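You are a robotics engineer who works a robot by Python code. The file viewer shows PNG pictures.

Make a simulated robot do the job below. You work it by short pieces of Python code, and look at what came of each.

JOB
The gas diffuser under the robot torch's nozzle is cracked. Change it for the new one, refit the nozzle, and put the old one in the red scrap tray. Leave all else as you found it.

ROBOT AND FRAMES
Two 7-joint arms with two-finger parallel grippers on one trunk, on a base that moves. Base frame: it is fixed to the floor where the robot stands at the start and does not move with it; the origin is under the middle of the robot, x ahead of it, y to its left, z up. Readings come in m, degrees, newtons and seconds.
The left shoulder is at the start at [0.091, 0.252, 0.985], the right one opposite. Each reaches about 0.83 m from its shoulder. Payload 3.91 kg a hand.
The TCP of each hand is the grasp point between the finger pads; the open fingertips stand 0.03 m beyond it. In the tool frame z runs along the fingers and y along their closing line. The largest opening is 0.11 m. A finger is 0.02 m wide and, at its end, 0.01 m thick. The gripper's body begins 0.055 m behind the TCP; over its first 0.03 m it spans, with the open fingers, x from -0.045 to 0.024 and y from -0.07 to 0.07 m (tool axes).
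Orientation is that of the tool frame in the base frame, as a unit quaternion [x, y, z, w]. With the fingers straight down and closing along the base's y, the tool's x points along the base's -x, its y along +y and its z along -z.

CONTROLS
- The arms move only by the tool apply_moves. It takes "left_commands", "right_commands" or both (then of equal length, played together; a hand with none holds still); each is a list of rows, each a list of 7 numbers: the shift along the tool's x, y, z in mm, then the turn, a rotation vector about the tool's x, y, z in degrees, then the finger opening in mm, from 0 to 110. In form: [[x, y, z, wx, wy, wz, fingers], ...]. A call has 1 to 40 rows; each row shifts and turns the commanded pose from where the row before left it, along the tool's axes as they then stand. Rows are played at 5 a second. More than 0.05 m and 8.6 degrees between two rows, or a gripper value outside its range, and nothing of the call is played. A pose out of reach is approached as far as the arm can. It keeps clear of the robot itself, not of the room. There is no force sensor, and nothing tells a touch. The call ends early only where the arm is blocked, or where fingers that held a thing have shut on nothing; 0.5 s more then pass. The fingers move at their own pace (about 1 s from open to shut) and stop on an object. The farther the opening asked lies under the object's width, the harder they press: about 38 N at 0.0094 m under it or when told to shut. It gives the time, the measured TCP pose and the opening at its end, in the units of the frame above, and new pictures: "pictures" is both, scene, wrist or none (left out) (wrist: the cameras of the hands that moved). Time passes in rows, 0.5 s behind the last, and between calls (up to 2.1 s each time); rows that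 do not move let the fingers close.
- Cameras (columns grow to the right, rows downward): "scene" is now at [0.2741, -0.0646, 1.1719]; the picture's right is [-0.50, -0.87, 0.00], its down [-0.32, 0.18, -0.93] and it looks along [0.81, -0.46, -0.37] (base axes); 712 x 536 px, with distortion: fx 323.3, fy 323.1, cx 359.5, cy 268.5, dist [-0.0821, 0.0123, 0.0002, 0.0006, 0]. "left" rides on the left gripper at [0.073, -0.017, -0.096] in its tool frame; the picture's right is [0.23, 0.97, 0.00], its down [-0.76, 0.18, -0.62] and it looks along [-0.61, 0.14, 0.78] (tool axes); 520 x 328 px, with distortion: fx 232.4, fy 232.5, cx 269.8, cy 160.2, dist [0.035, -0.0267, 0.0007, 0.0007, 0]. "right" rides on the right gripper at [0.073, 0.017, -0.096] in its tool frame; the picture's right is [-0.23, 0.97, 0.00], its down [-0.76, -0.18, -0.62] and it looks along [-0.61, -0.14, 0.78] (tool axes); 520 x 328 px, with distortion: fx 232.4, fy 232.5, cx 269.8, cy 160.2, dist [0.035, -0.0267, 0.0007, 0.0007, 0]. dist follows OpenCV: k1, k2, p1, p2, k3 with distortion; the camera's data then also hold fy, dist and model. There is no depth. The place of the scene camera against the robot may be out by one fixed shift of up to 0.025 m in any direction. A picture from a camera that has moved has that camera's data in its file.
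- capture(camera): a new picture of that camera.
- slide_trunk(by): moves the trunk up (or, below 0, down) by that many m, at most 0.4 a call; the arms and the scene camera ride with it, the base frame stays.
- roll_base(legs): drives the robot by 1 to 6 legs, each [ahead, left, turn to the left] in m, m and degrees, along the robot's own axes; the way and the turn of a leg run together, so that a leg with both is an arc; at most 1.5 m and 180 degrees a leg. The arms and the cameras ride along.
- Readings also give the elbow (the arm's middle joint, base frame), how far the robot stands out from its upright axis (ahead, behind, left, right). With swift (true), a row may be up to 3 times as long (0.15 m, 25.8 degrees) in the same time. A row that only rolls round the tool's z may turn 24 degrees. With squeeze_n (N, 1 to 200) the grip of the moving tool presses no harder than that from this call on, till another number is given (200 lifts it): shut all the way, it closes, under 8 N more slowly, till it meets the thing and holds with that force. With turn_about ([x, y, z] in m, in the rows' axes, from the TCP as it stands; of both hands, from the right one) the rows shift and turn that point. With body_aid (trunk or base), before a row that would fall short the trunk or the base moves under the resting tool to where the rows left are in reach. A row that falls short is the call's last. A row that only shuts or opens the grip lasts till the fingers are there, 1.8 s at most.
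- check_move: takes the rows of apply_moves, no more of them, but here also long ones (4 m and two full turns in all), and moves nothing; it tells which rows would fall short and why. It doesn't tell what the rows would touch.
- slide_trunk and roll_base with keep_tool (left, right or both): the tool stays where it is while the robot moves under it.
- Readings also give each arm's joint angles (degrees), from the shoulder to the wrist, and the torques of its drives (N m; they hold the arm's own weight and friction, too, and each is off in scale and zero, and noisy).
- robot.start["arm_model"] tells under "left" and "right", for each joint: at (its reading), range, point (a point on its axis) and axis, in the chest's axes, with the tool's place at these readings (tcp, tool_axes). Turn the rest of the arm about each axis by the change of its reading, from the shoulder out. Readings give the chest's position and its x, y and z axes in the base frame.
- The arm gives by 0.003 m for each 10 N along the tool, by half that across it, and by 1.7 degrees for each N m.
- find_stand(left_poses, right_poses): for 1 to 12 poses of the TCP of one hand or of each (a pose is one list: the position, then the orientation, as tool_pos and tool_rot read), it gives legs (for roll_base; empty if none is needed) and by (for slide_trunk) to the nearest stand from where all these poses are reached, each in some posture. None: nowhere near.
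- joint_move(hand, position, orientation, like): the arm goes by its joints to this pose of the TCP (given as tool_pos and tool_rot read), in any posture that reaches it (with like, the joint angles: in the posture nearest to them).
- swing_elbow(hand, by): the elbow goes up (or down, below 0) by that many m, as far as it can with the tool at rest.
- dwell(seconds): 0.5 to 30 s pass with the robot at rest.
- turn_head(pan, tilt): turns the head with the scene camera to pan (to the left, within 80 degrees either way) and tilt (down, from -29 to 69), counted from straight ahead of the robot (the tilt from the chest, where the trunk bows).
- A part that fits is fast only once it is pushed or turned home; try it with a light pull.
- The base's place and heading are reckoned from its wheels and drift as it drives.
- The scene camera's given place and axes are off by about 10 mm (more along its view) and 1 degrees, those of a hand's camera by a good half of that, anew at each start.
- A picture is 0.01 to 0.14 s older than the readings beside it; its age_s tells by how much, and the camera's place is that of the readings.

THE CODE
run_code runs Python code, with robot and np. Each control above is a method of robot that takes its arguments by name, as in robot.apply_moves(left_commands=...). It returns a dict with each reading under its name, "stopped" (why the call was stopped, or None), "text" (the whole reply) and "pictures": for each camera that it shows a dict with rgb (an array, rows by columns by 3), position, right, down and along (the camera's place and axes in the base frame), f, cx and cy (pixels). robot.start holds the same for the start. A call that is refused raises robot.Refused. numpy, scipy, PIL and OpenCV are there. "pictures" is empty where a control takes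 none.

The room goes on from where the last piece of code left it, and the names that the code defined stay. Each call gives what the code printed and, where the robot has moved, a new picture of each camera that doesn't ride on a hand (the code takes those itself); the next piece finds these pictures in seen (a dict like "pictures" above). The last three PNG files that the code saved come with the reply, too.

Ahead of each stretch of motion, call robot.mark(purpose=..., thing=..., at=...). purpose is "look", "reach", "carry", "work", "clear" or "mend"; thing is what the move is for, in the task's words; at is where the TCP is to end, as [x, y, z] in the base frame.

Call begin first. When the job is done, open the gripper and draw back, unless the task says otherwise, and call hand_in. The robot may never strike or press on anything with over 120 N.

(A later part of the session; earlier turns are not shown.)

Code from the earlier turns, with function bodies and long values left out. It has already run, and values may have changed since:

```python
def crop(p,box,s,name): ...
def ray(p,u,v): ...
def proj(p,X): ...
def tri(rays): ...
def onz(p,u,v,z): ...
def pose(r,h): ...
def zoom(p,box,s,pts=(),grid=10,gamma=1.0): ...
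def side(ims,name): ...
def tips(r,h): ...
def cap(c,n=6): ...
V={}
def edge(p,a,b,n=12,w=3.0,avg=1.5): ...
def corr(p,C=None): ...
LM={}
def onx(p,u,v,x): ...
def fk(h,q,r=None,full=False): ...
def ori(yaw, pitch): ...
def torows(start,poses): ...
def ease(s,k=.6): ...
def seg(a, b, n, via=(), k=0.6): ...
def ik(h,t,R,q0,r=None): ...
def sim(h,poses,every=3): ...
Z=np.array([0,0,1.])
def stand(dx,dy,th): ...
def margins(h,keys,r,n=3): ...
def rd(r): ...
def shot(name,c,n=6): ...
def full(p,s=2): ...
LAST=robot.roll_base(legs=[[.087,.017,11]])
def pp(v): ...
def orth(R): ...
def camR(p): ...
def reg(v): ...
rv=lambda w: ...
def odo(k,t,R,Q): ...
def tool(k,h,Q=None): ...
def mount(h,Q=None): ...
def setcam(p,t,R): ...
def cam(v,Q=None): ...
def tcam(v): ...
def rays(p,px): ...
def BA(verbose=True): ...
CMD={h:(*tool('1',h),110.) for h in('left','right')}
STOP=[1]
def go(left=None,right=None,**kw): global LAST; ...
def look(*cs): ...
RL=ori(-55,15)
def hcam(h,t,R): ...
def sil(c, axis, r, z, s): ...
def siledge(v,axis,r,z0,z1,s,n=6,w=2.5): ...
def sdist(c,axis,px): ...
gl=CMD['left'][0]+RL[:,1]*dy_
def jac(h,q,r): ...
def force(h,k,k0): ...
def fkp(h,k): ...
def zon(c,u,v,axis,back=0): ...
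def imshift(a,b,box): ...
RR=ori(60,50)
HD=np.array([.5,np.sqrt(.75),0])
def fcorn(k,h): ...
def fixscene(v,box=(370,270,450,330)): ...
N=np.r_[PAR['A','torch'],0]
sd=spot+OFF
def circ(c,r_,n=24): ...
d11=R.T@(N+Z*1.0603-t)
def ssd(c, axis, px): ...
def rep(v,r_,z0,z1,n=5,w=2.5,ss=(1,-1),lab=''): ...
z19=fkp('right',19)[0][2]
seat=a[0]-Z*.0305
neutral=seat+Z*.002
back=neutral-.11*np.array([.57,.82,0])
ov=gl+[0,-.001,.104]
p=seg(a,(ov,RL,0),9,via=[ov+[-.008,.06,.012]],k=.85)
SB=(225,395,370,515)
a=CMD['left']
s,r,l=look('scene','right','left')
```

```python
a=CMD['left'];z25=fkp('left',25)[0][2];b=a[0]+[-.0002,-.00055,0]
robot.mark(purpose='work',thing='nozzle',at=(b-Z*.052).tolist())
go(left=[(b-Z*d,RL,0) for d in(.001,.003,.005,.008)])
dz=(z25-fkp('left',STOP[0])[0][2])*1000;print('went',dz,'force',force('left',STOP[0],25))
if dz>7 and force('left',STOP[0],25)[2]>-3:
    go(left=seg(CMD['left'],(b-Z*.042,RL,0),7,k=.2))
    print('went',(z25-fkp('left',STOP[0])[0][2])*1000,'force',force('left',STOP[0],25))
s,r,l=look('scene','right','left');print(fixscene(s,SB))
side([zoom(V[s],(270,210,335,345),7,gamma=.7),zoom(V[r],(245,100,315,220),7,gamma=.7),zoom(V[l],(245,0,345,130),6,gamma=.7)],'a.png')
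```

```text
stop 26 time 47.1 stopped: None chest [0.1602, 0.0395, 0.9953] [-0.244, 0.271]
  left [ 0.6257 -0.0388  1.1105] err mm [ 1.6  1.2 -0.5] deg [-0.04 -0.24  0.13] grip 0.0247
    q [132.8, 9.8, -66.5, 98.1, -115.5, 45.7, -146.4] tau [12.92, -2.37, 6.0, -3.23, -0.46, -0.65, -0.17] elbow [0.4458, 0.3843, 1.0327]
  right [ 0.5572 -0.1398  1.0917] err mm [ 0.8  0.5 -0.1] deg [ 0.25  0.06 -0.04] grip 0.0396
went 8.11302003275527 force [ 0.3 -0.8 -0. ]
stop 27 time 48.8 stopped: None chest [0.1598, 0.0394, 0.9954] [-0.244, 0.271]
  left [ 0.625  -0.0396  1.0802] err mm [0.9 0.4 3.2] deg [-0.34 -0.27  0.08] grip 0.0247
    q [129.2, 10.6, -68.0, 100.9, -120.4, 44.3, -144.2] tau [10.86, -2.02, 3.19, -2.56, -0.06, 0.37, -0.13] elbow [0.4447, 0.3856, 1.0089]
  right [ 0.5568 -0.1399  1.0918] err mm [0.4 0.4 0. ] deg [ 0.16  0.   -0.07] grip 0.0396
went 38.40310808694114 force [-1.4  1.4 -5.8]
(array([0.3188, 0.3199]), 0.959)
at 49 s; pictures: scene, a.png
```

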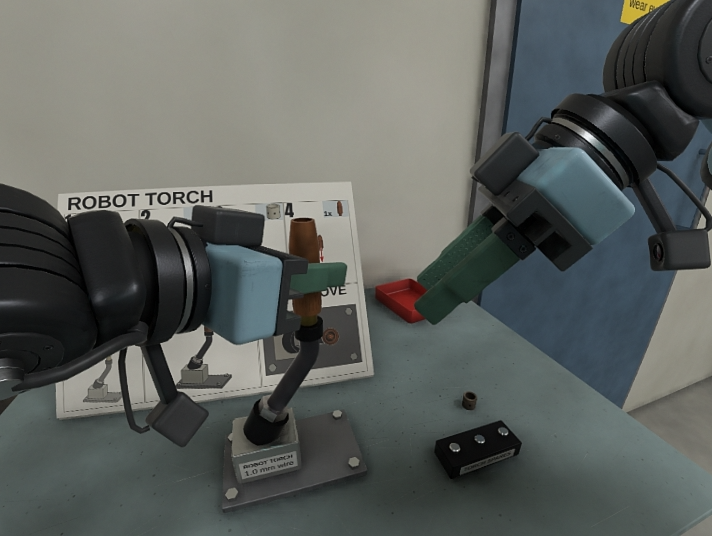

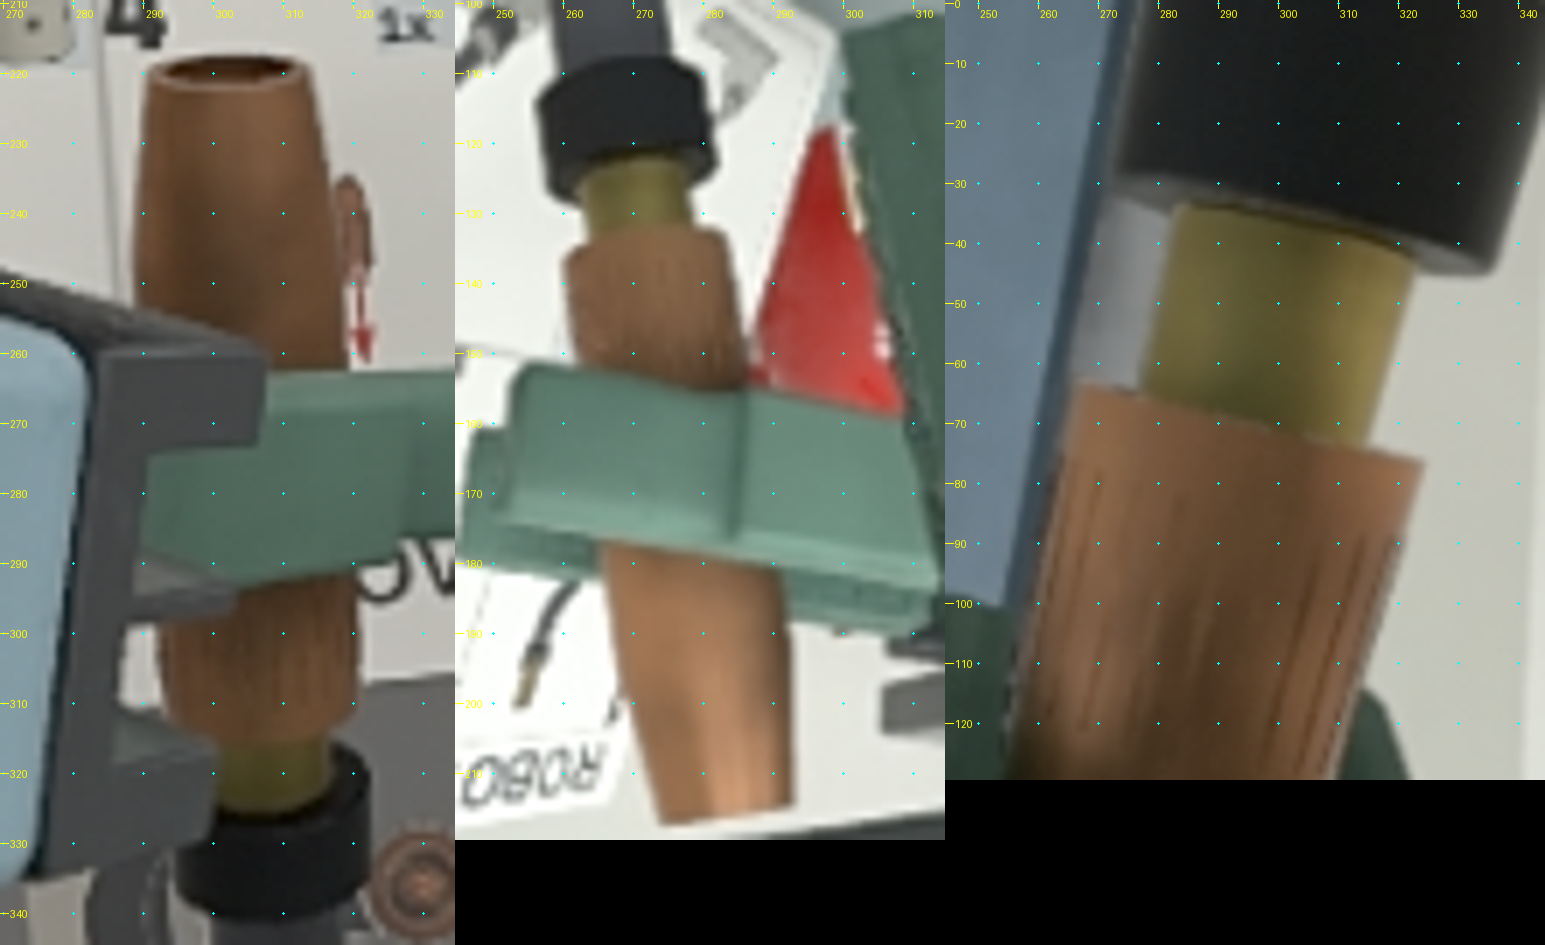

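```python
go(left=seg(CMD['left'],(b-Z*.051,RL,0),4,k=0))
print('went',(z25-fkp('left',STOP[0])[0][2])*1000,'force',force('left',STOP[0],25))
s,r,l=look('scene','right','left');print(fixscene(s,SB))
side([zoom(V[s],(270,210,335,345),7,gamma=.7),zoom(V[r],(245,100,315,220),7,gamma=.7),zoom(V[l],(245,0,345,130),6,gamma=.7)],'a.png')
```

```text
stop 28 time 50.0 stopped: None chest [0.1597, 0.0394, 0.9954] [-0.244, 0.271]
  left [ 0.6248 -0.0394  1.0747] err mm [0.7 0.6 6.7] deg [-0.5  -0.54 -0.09] grip 0.0247
    q [128.4, 10.8, -68.3, 101.5, -121.6, 43.8, -143.7] tau [9.03, -1.91, 1.12, -2.3, 0.48, 1.22, -0.1] elbow [0.444, 0.3892, 1.0073]
  right [ 0.5567 -0.14    1.0917] err mm [ 0.3  0.3 -0.1] deg [ 0.16  0.   -0.07] grip 0.0396
went 44.11306637022938 force [ -3.3   3.3 -10.8]
(array([0.2859, 0.2554]), 0.957)
at 50 s; pictures: scene, a.png
```

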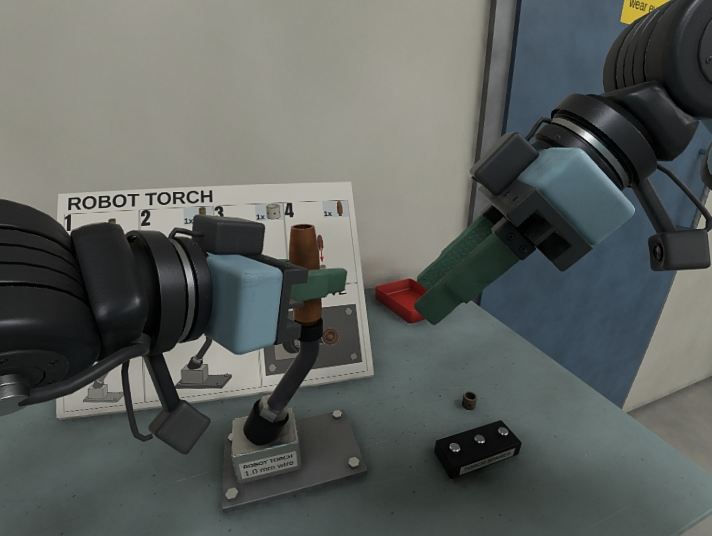

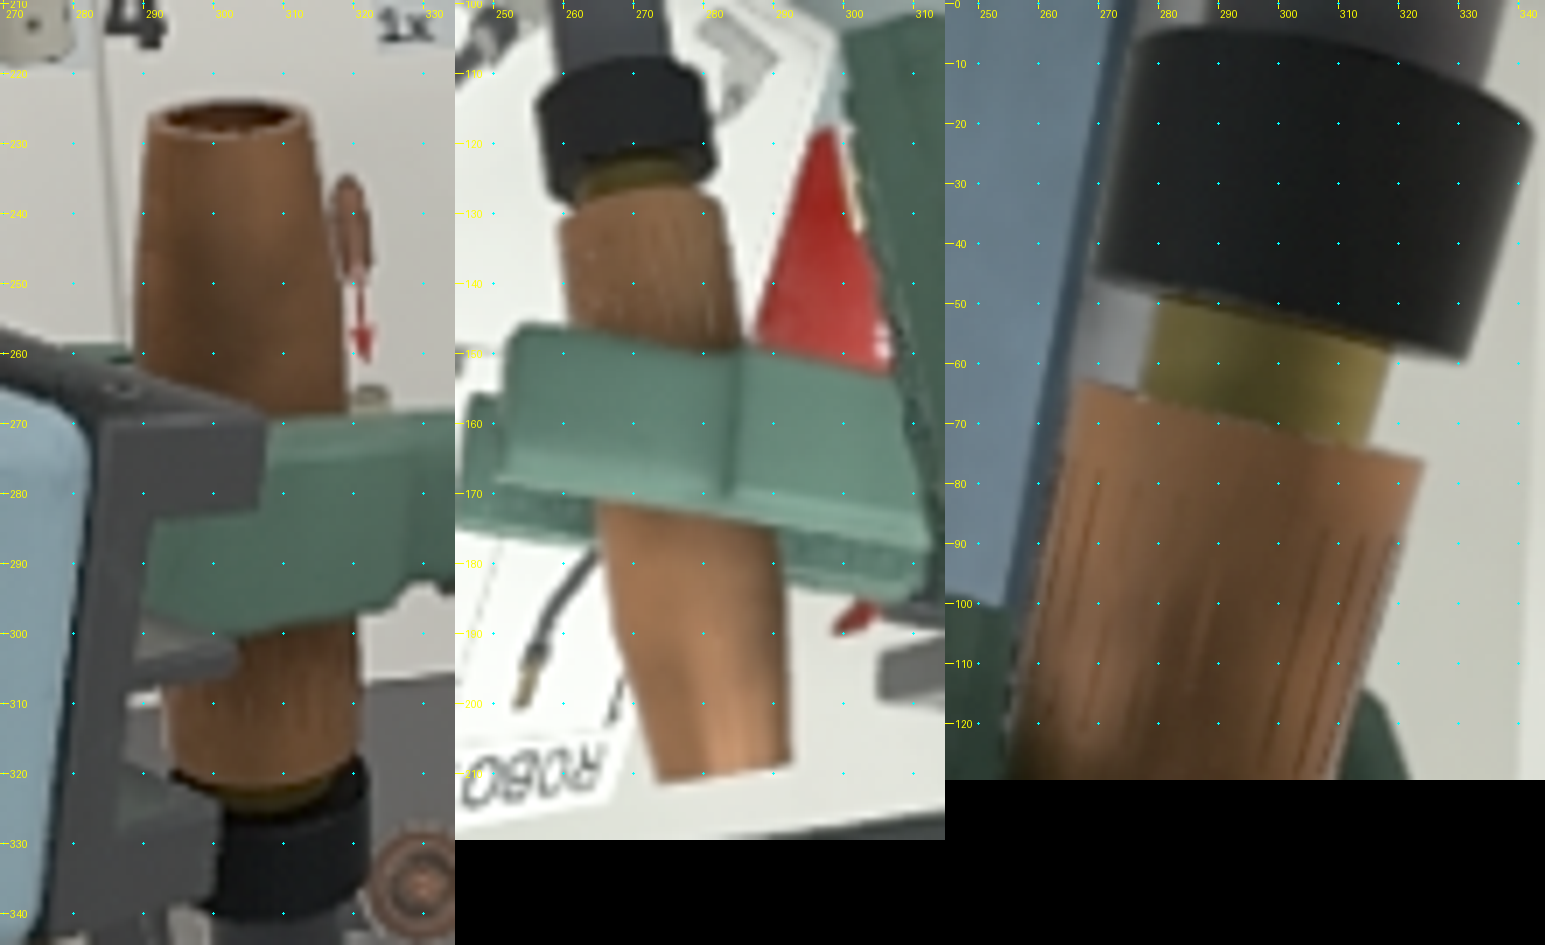

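```python
go(left=seg(CMD['left'],(b-Z*.061,RL,0),5,k=0))
print('went',(z25-fkp('left',STOP[0])[0][2])*1000,'force',force('left',STOP[0],25))
s,r,l=look('scene','right','left');print(fixscene(s,SB))
side([zoom(V[s],(270,210,335,345),7,gamma=.7),zoom(V[r],(245,100,315,220),7,gamma=.7),zoom(V[l],(245,0,345,130),6,gamma=.7)],'a.png')
```

```text
stop 29 time 51.0 stopped: None chest [0.1597, 0.0394, 0.9964] [-0.244, 0.271]
  left [ 0.6246 -0.0395  1.0684] err mm [ 0.5  0.5 10.4] deg [-0.64 -0.65 -0.01] grip 0.0247
    q [127.6, 11.0, -68.6, 102.0, -122.6, 43.5, -143.4] tau [6.94, -2.34, -1.84, -1.8, 0.86, 1.88, -0.21] elbow [0.4473, 0.3912, 1.0035]
  right [ 0.5552 -0.1411  1.0913] err mm [-1.2 -0.8 -0.5] deg [ 0.16  0.   -0.07] grip 0.0396
went 50.56261460731015 force [ -3.6   2.4 -16.1]
(array([0.2887, 0.2833]), 0.953)
at 51 s; pictures: scene, a.png
```

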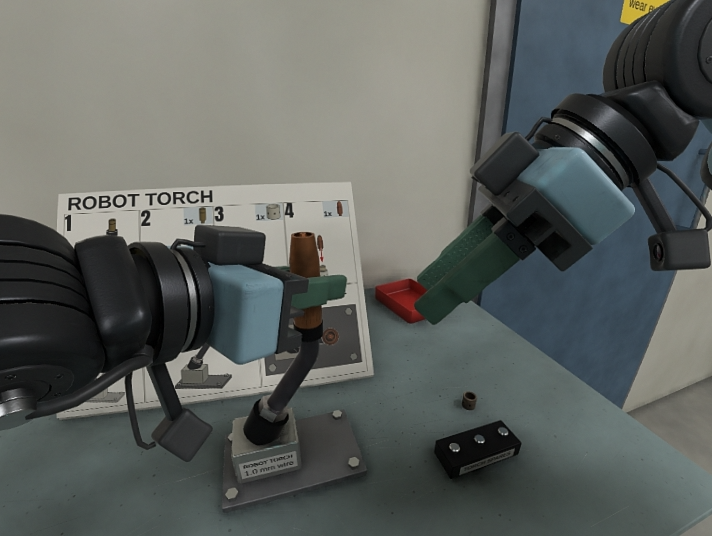

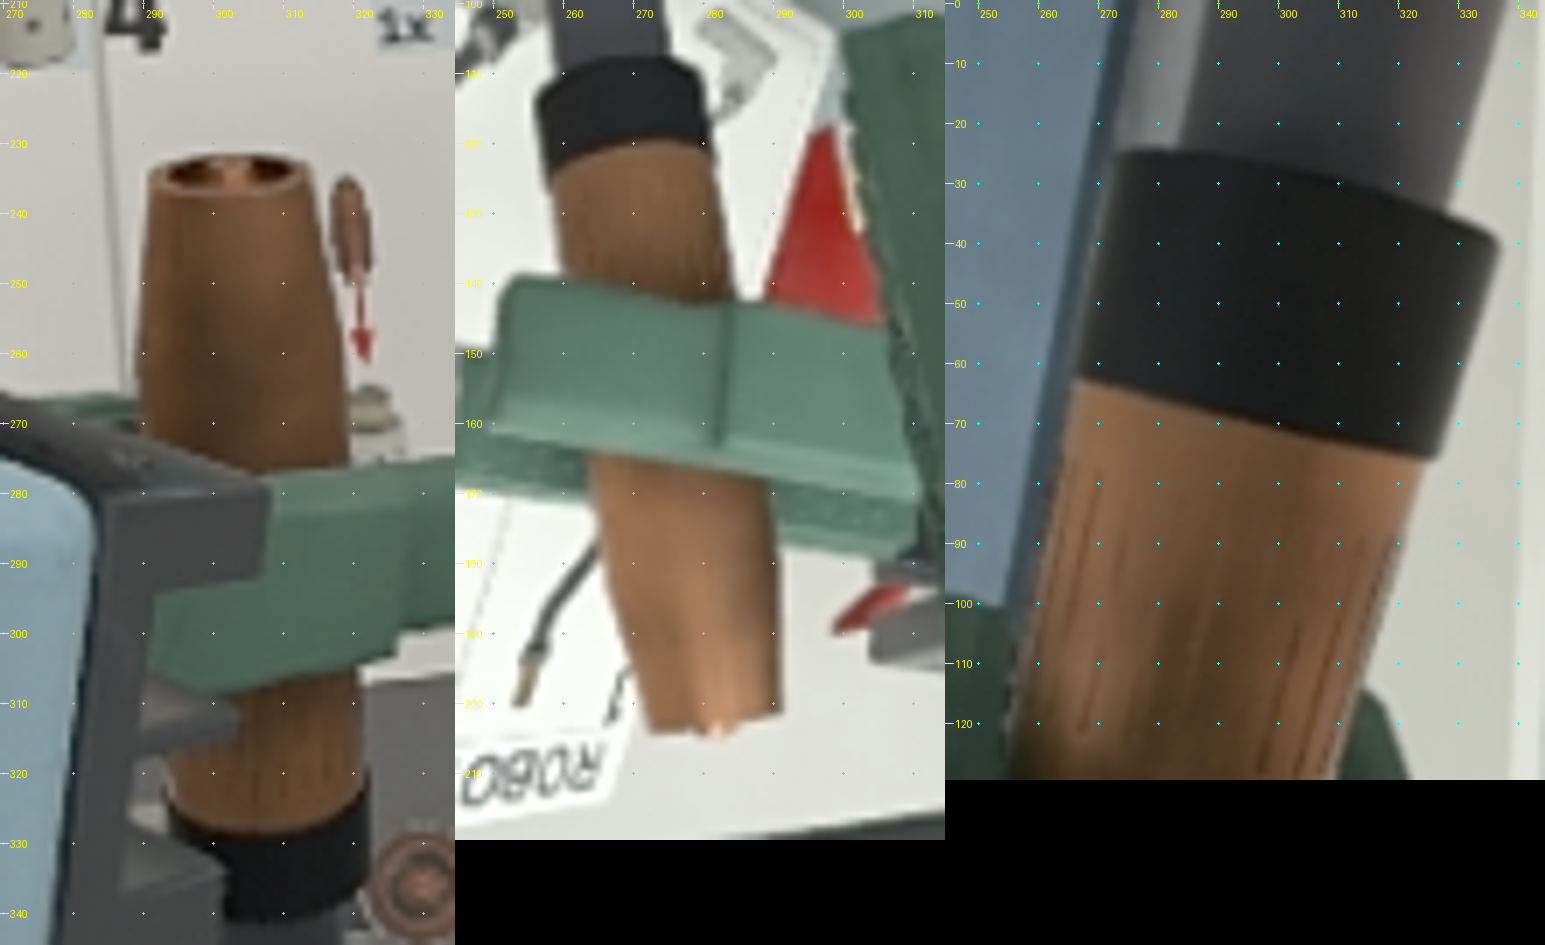

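```python
go(left=seg(CMD['left'],(b-Z*.064,RL,0),2,k=0))
print('went',(z25-fkp('left',STOP[0])[0][2])*1000,'force',force('left',STOP[0],25))
l1,=look('left')
go(left=seg(CMD['left'],(b-Z*.048,RL,0),5,k=.5))
print('went',(z25-fkp('left',STOP[0])[0][2])*1000,'force',force('left',STOP[0],25))
s,r,l=look('scene','right','left');print(fixscene(s,SB))
side([zoom(V[k],(255,15,345,110),8,gamma=.6) for k in(l1,l)],'a.png')
side([zoom(V[k],(280,222,330,345),8,gamma=.7) for k in('s2',s)],'b.png')
```

```text
stop 30 time 51.6 stopped: None chest [0.1595, 0.0393, 0.9964] [-0.244, 0.271]
  left [ 0.6246 -0.0395  1.0684] err mm [ 0.5  0.5 13.4] deg [-0.64 -0.65 -0.01] grip 0.0247
    q [127.5, 11.0, -68.6, 102.0, -122.8, 43.4, -143.3] tau [5.09, -2.56, -3.77, -0.9, 1.26, 2.64, -0.18] elbow [0.4451, 0.3921, 1.0019]
  right [ 0.5549 -0.1412  1.0913] err mm [-1.5 -0.9 -0.5] deg [ 0.16  0.   -0.07] grip 0.0396
went 50.78245655687974 force [ -5.8   4.  -20.7]
stop 31 time 52.8 stopped: None chest [0.1602, 0.0406, 0.9973] [-0.244, 0.271]
  left [ 0.625  -0.0398  1.0686] err mm [ 0.9  0.2 -2.4] deg [0.07 0.17 0.05] grip 0.0247
    q [128.2, 10.8, -68.6, 101.6, -121.4, 44.1, -143.7] tau [15.07, -2.39, 8.1, -3.48, -0.94, -1.16, -0.15] elbow [0.4469, 0.389, 1.0052]
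  right [ 0.5567 -0.1402  1.09  ] err mm [ 0.3  0.1 -1.8] deg [ 0.25  0.06 -0.04] grip 0.0396
went 49.22586139479668 force [ 1.2 -1.1  4.4]
(array([0.3815, 0.3158]), 0.955)
at 53 s; pictures: scene, a.png, b.png
```

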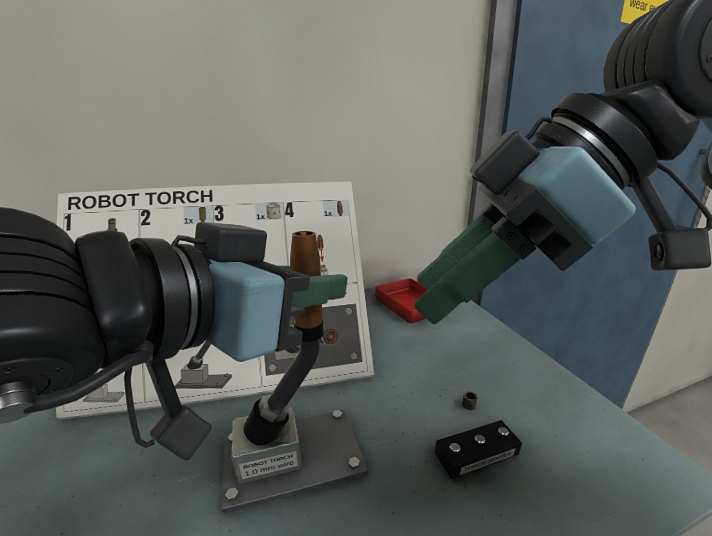

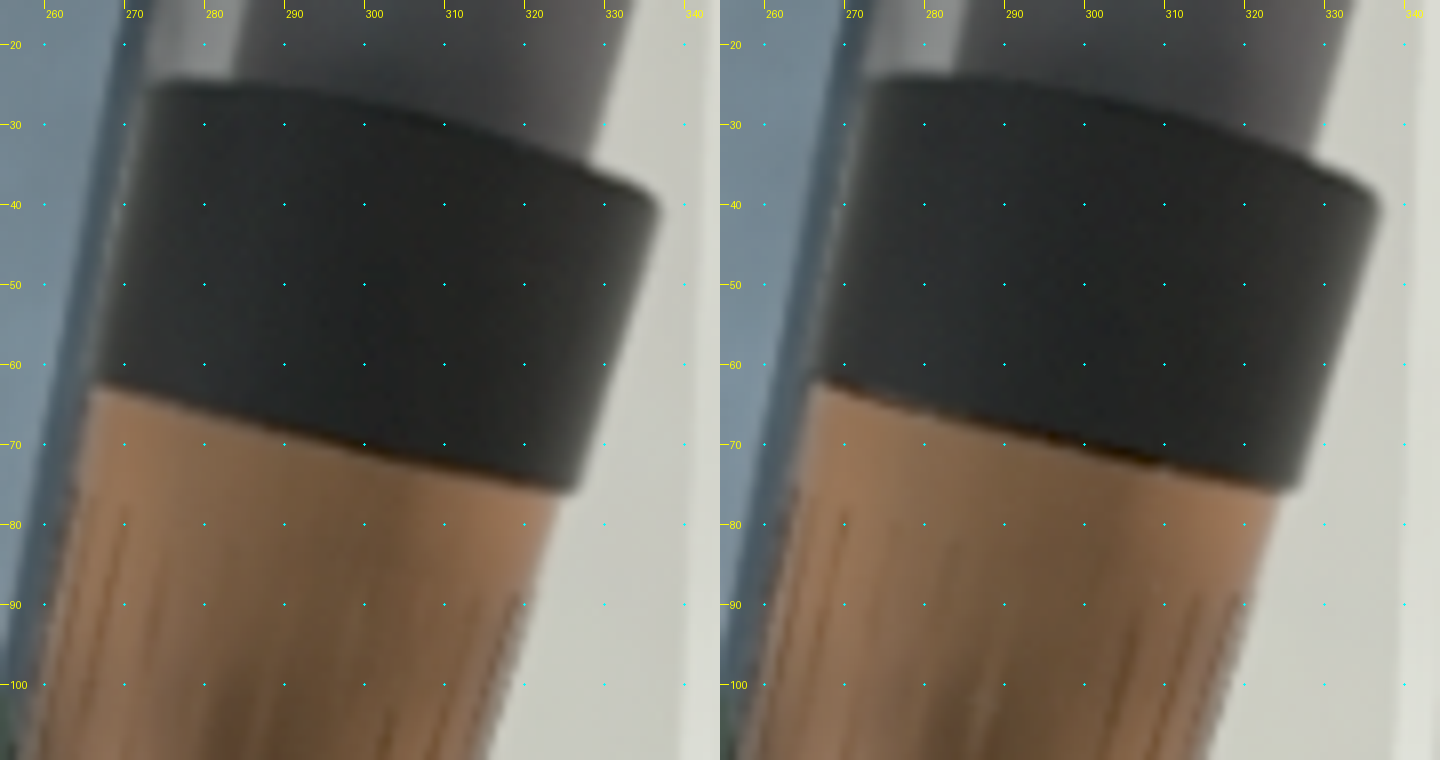

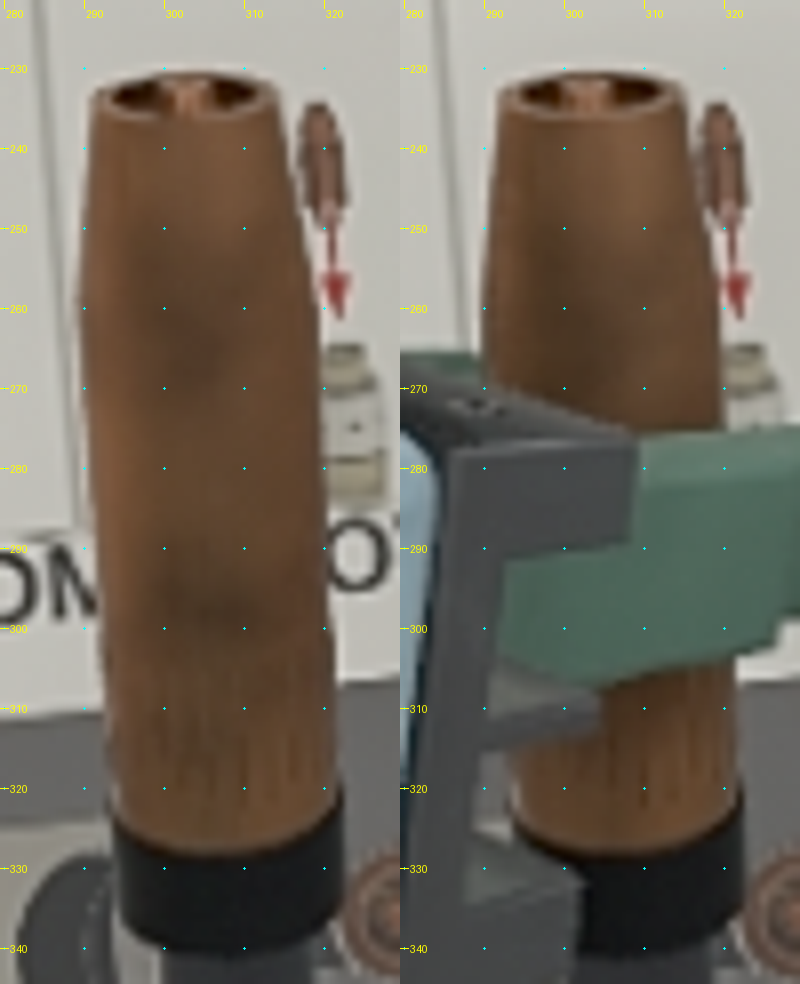

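```python
n0=b-Z*.0525;pk=np.array([.56,.11,1.095])
pL=[(n0,RL,0),(n0,RL,0),(n0,RL,56)]+seg((n0,RL,56),(pk,RL,80),8,via=[n0-RL[:,2]*.09],k=.8)
a=CMD['right'];pR=seg(a,(sd+Z*.010,RR,34),12,via=[sd+Z*.12],k=.85)
print(robot.check_move(left_commands=torows(CMD['left'],pL))['text'],robot.check_move(right_commands=torows(a,pR))['text'])
for t,R,g in pL[2:]:
    pts=np.array([t+R@[x,s_*g/2000,z] for x in(-.01,.01) for s_ in(-1,1) for z in np.linspace(-.03,.03,7)])
    print(round((np.linalg.norm((pts-N)[:,:2],axis=1).min()-.0125)*1000),end=' ')
robot.mark(purpose='clear',thing='nozzle',at=pk.tolist())
go(left=pL)
s,r=look('scene','right');print(fixscene(s,SB))
side([zoom(V[k],(280,222,330,345),8,gamma=.7) for k in('s2',s)]+[zoom(V[r],(245,100,315,220),8,gamma=.7)],'b.png')
if LAST['stopped'] is None:
    robot.mark(purpose='reach',thing='old gas diffuser',at=sd.tolist())
    go(right=pR)
    s,r=look('scene','right');print(fixscene(s,SB))
    t,R=tool('15','right');O=t+R@d11
    print(O)
    side([zoom(V[k],(215,60,315,155),7,proj(cam(k),circ(O,.00875)+circ(O+Z*.0163,.00875)),gamma=.8) for k in('r15',r)],'a.png')
```

```text
every row is in reach every row is in reach
15 15 17 26 46 70 91 108 116 stop 32 time 55.6 stopped: None chest [0.1603, 0.0404, 0.9976] [-0.244, 0.271]
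  left [0.5604 0.1098 1.0963] err mm [ 0.4 -0.2  1.3] deg [-0.22 -0.05  0.05] grip 0.0789
    q [127.9, 37.4, -60.5, 121.5, -103.0, 45.4, -151.0] tau [11.21, -2.98, 4.47, -4.31, -0.22, -0.4, -0.14] elbow [0.3647, 0.521, 1.0089]
  right [ 0.5566 -0.1402  1.0899] err mm [ 0.2  0.1 -1.9] deg [ 0.25  0.06 -0.04] grip 0.0396
(array([0.4551, 0.7248]), 0.971)
stop 33 time 58.4 stopped: None chest [0.1603, 0.0403, 0.9976] [-0.244, 0.271]
  left [0.5607 0.1095 1.0964] err mm [ 0.7 -0.5  1.4] deg [-0.    0.02  0.05] grip 0.0789
  right [ 0.6243 -0.2552  0.9016] err mm [ 0.2 -0.1 -1.4] deg [0.17 0.13 0.07] grip 0.0334
    q [11.7, 87.5, 37.8, 118.5, 109.3, -65.2, -22.9] tau [7.97, 11.41, 7.43, -0.4, 0.05, 0.83, 0.01] elbow [0.3114, -0.5267, 0.979]
(array([0.4404, 0.6118]), 0.923)
[ 0.6305 -0.2443  0.861 ]
at 58 s; pictures: scene, b.png, a.png
```

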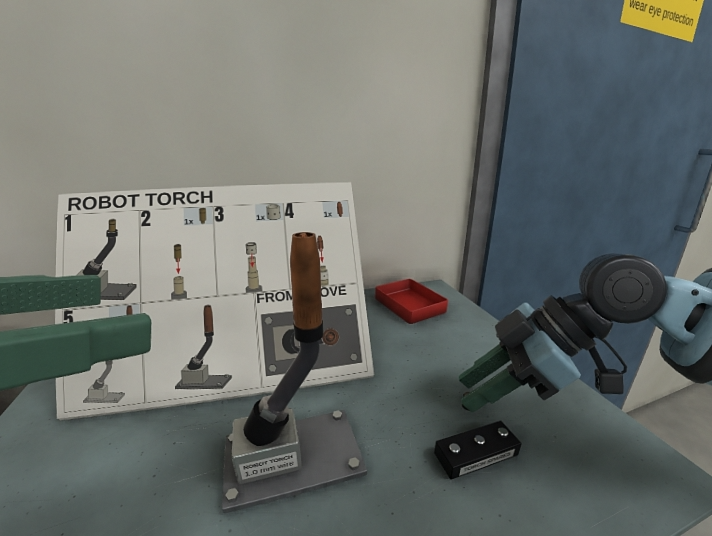

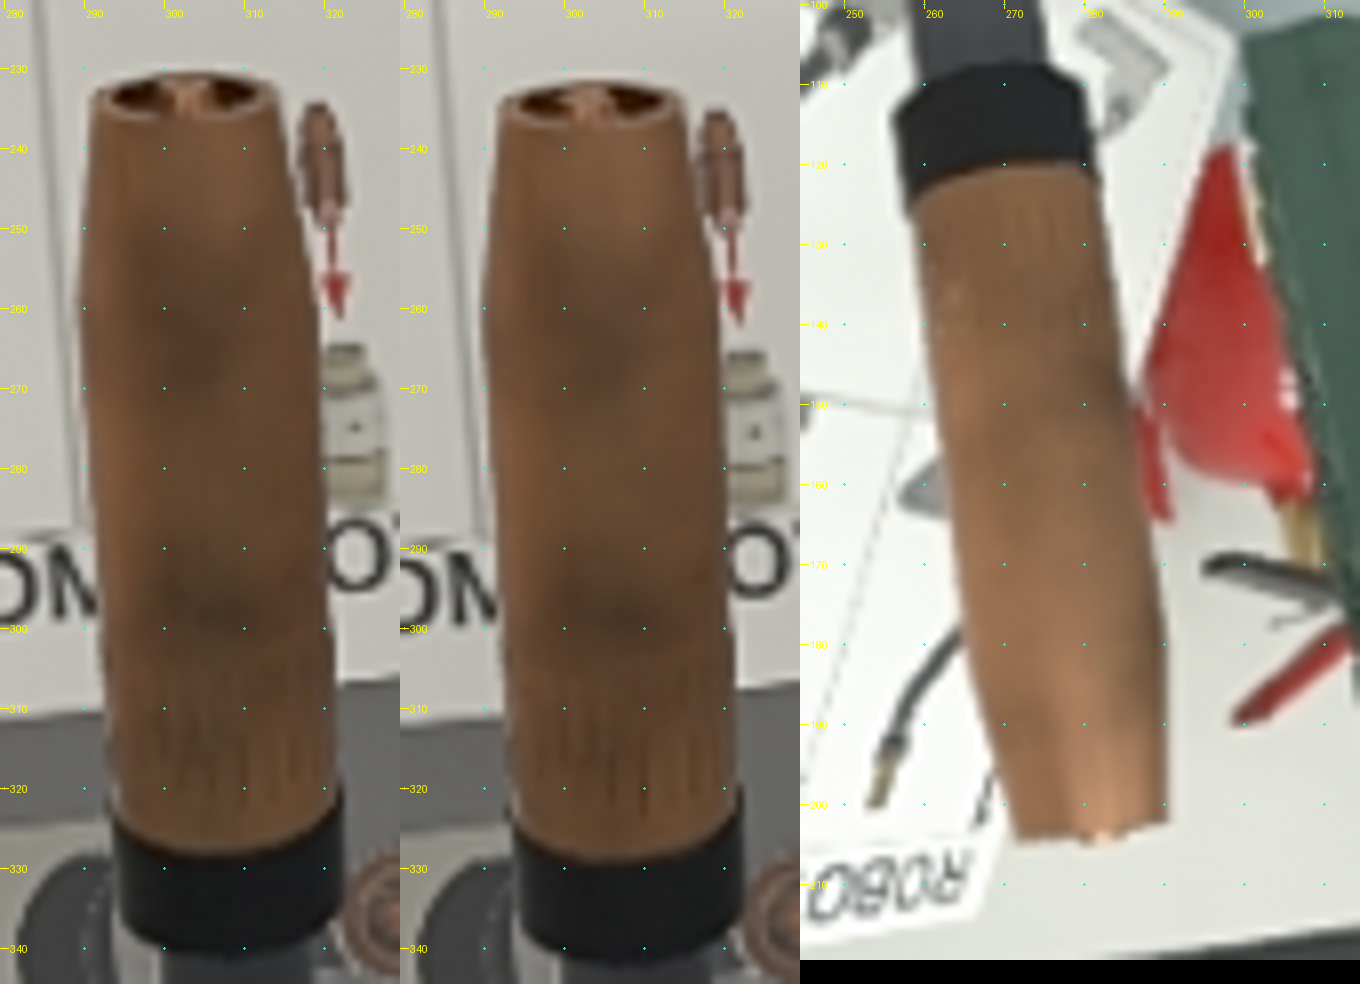

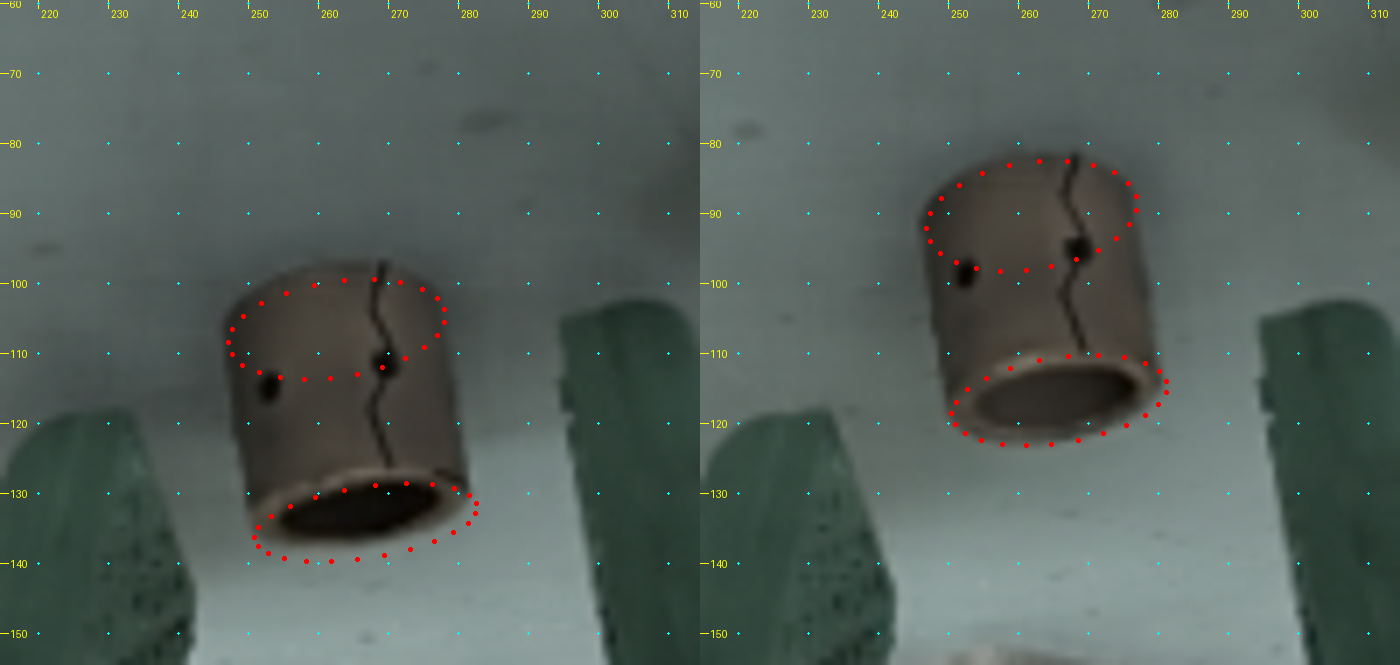

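```python
TC=np.mean([LM[k] for k in('trA','trB','trC','trD')],0);print(TC)
g2=sd+Z*.0015
RT=ori(14,50)
tp=np.array([TC[0]-.006,TC[1]-.001,.863])-RT@d11*[1,1,1]
pg=seg(CMD['right'],(g2,RR,26),3)+[(g2,RR,0)]
pc=seg(pg[-1],(tp+Z*.02,RT,0),16,via=[g2+Z*.08,g2+[.12,-.07,.08],tp+Z*.08],k=.85)
ck=robot.check_move(right_commands=torows(CMD['right'],pg+pc+[(tp,RT,0)]))['text'];print(ck)
print([(q[0]+q[1]@d11).round(3).tolist() for q in pc])
assert 'every row' in ck
go(right=pg)
if .014<LAST['right_grip_width']<.019:
    robot.mark(purpose='carry',thing='old gas diffuser',at=tp.tolist())
    go(right=pc)
s,r=look('scene','right');print(fixscene(s,SB))
full(V[r],3).save('a.png');zoom(V[s],(360,230,480,335),9,gamma=.7).save('b.png')
```

```text
[ 0.9192 -0.3021  0.8877]
every row is in reach
[[0.63, -0.246, 0.869], [0.632, -0.247, 0.88], [0.638, -0.25, 0.892], [0.65, -0.256, 0.905], [0.669, -0.264, 0.917], [0.695, -0.273, 0.926], [0.728, -0.282, 0.932], [0.765, -0.291, 0.935], [0.802, -0.297, 0.934], [0.837, -0.301, 0.93], [0.867, -0.303, 0.923], [0.889, -0.303, 0.915], [0.903, -0.303, 0.905], [0.91, -0.303, 0.895], [0.913, -0.303, 0.887], [0.913, -0.303, 0.883]]
stop 34 time 60.1 stopped: None chest [0.1603, 0.0403, 0.9976] [-0.244, 0.271]
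  left [0.5607 0.1095 1.0963] err mm [ 0.7 -0.5  1.3] deg [-0.    0.02  0.05] grip 0.0789
  right [ 0.6237 -0.254   0.8951] err mm [-0.4  1.1  0.6] deg [0.17 0.13 0.07] grip 0.0165
    q [11.2, 87.1, 37.0, 119.0, 108.4, -64.1, -23.0] tau [8.57, 11.76, 7.64, -0.43, 0.12, 0.83, 0.06] elbow [0.3099, -0.5266, 0.9745]
stop 35 time 63.8 stopped: None chest [0.1603, 0.0403, 0.9976] [-0.244, 0.271]
  left [0.5606 0.1095 1.0964] err mm [ 0.6 -0.5  1.4] deg [-0.    0.02  0.05] grip 0.0789
  right [ 0.9025 -0.306   0.9128] err mm [-0.5  0.  -1.3] deg [ 0.04 -0.19  0.07] grip 0.0165
    q [-21.1, 133.2, 40.6, 62.4, 120.4, -39.8, 0.7] tau [19.81, 5.84, 6.38, -4.22, -0.01, 0.78, 0.01] elbow [0.4782, -0.3865, 1.0961]
(array([0.4503, 0.6117]), 0.946)
at 64 s; pictures: scene, a.png, b.png
```

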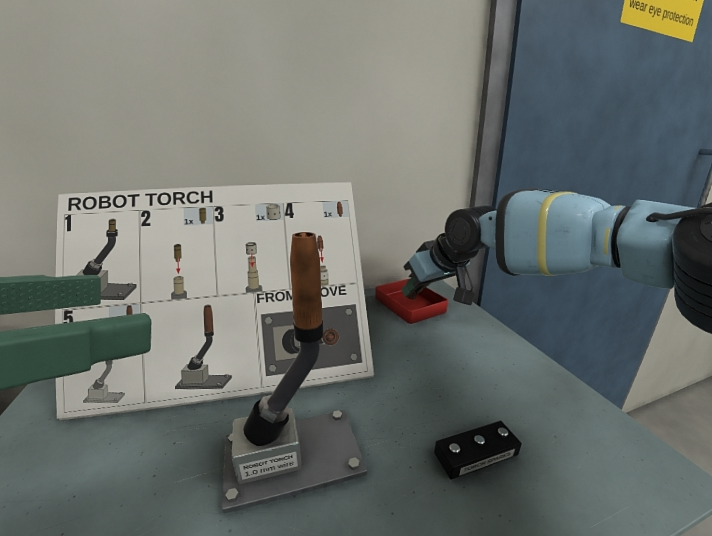

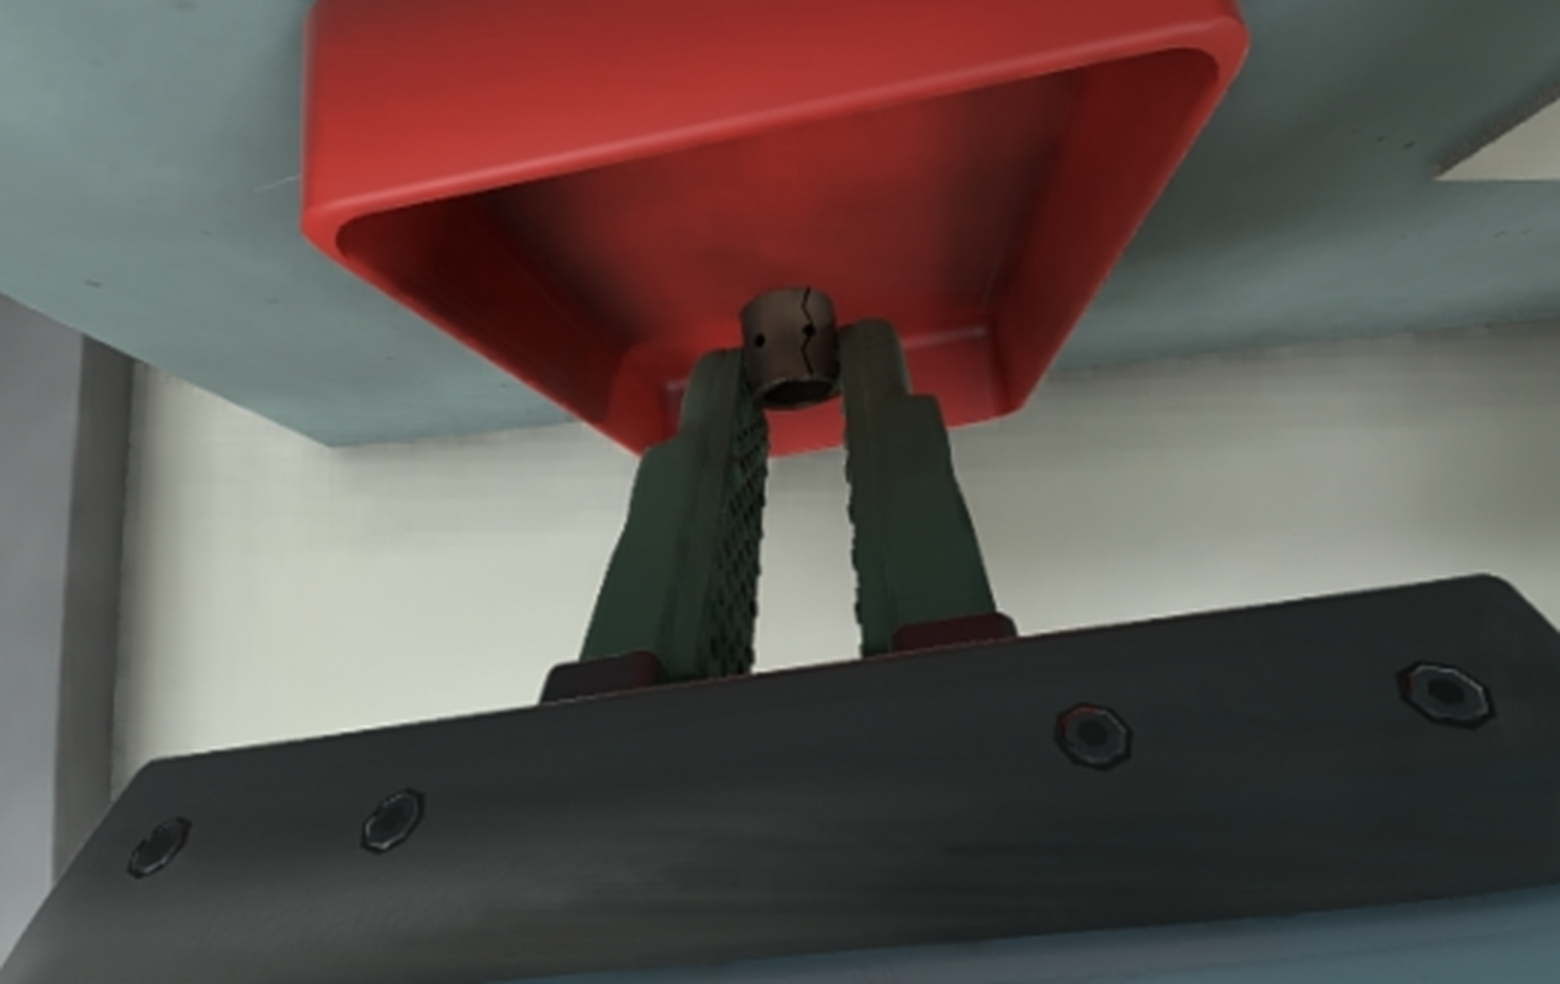

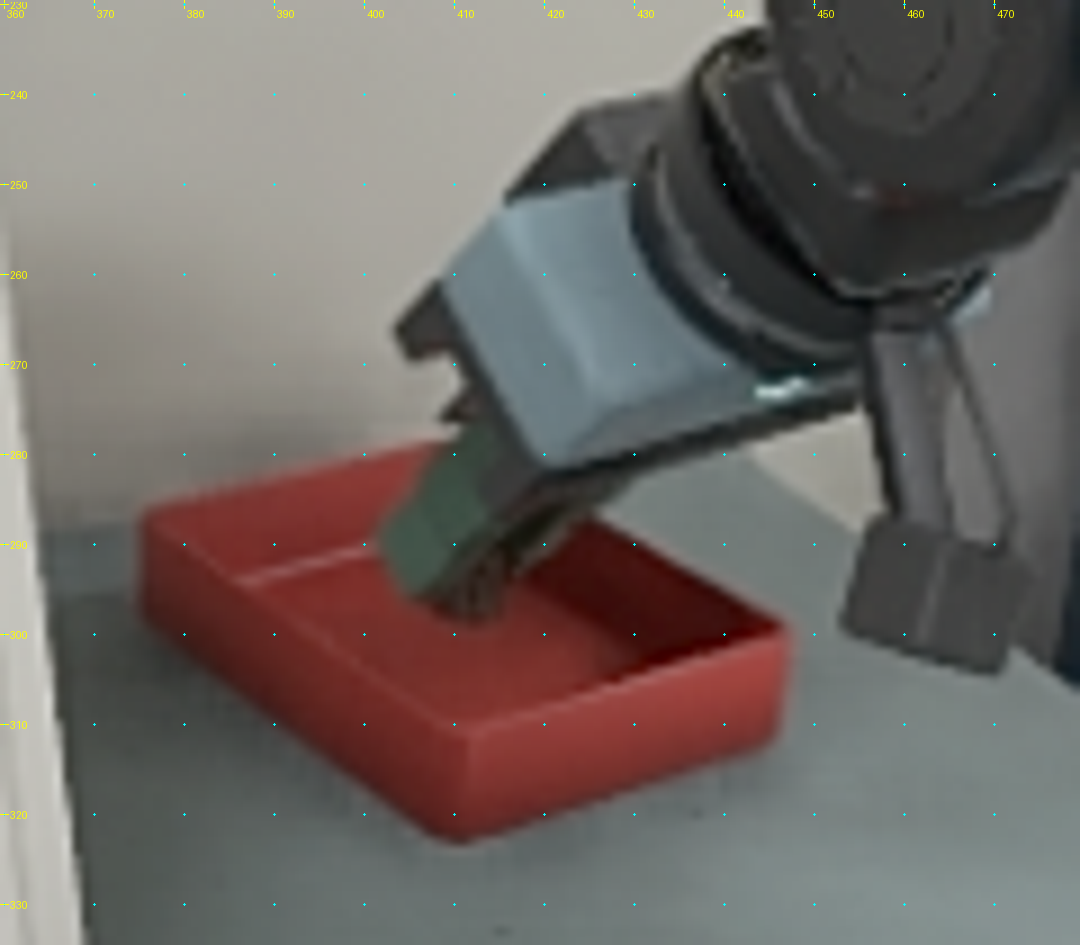

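```python
a=CMD['right'];dn=a[0]-Z*.0165
go(right=seg(a,(dn,RT,0),4,k=.5))
f=force('right',STOP[0],35);print(f,(fkp('right',STOP[0])[0]-fkp('right',35)[0])*1000)
end=np.array([.76,-.335,1.03])
robot.mark(purpose='clear',thing='old gas diffuser',at=end.tolist())
pe=[(dn,RT,36)]+seg((dn,RT,36),(end,RT,44),10,via=[dn+Z*.08,dn+[-.03,-.008,.12]],k=.85)
print(robot.check_move(right_commands=torows(CMD['right'],pe))['text'])
go(right=pe)
s,r,l=look('scene','right','left');print(fixscene(s,SB))
full(V[r],2.5).save('a.png')
side([zoom(V[k],(280,215,540,490),3,gamma=.7,grid=0) for k in('s2',s)],'b.png')
side([zoom(V[s],(365,265,460,335),9,gamma=.7),full(V[l],2)],'c.png')
```

```text
stop 36 time 64.7 stopped: None chest [0.1601, 0.0404, 0.9976] [-0.244, 0.271]
  left [0.5605 0.1096 1.0964] err mm [ 0.5 -0.4  1.4] deg [-0.    0.02  0.05] grip 0.0789
  right [ 0.9023 -0.3058  0.8976] err mm [-0.7  0.2  0. ] deg [ 0.09 -0.29 -0.05] grip 0.0165
    q [-22.4, 132.9, 40.3, 63.1, 120.0, -38.0, 1.0] tau [17.49, 5.44, 5.76, -3.03, -0.18, 0.75, 0.0] elbow [0.4819, -0.3903, 1.0905]
[ 2.8  0.4 -4. ] [ -0.2158   0.0518 -15.9053]
every row is in reach
stop 37 time 67.6 stopped: None chest [0.1604, 0.0404, 0.9975] [-0.244, 0.271]
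  left [0.5608 0.1097 1.0962] err mm [ 0.8 -0.3  1.2] deg [-0.    0.02  0.05] grip 0.0789
  right [ 0.7598 -0.3331  1.0294] err mm [-0.2  1.9 -0.6] deg [ 0.15  0.08 -0.01] grip 0.0448
    q [16.4, 115.8, 31.0, 92.9, 105.1, -58.0, 15.3] tau [11.55, 12.73, 8.07, -3.27, -0.12, 0.78, 0.02] elbow [0.3623, -0.4761, 1.126]
(array([0.4919, 0.6199]), 0.934)
at 68 s; pictures: scene, a.png, b.png, c.png
```

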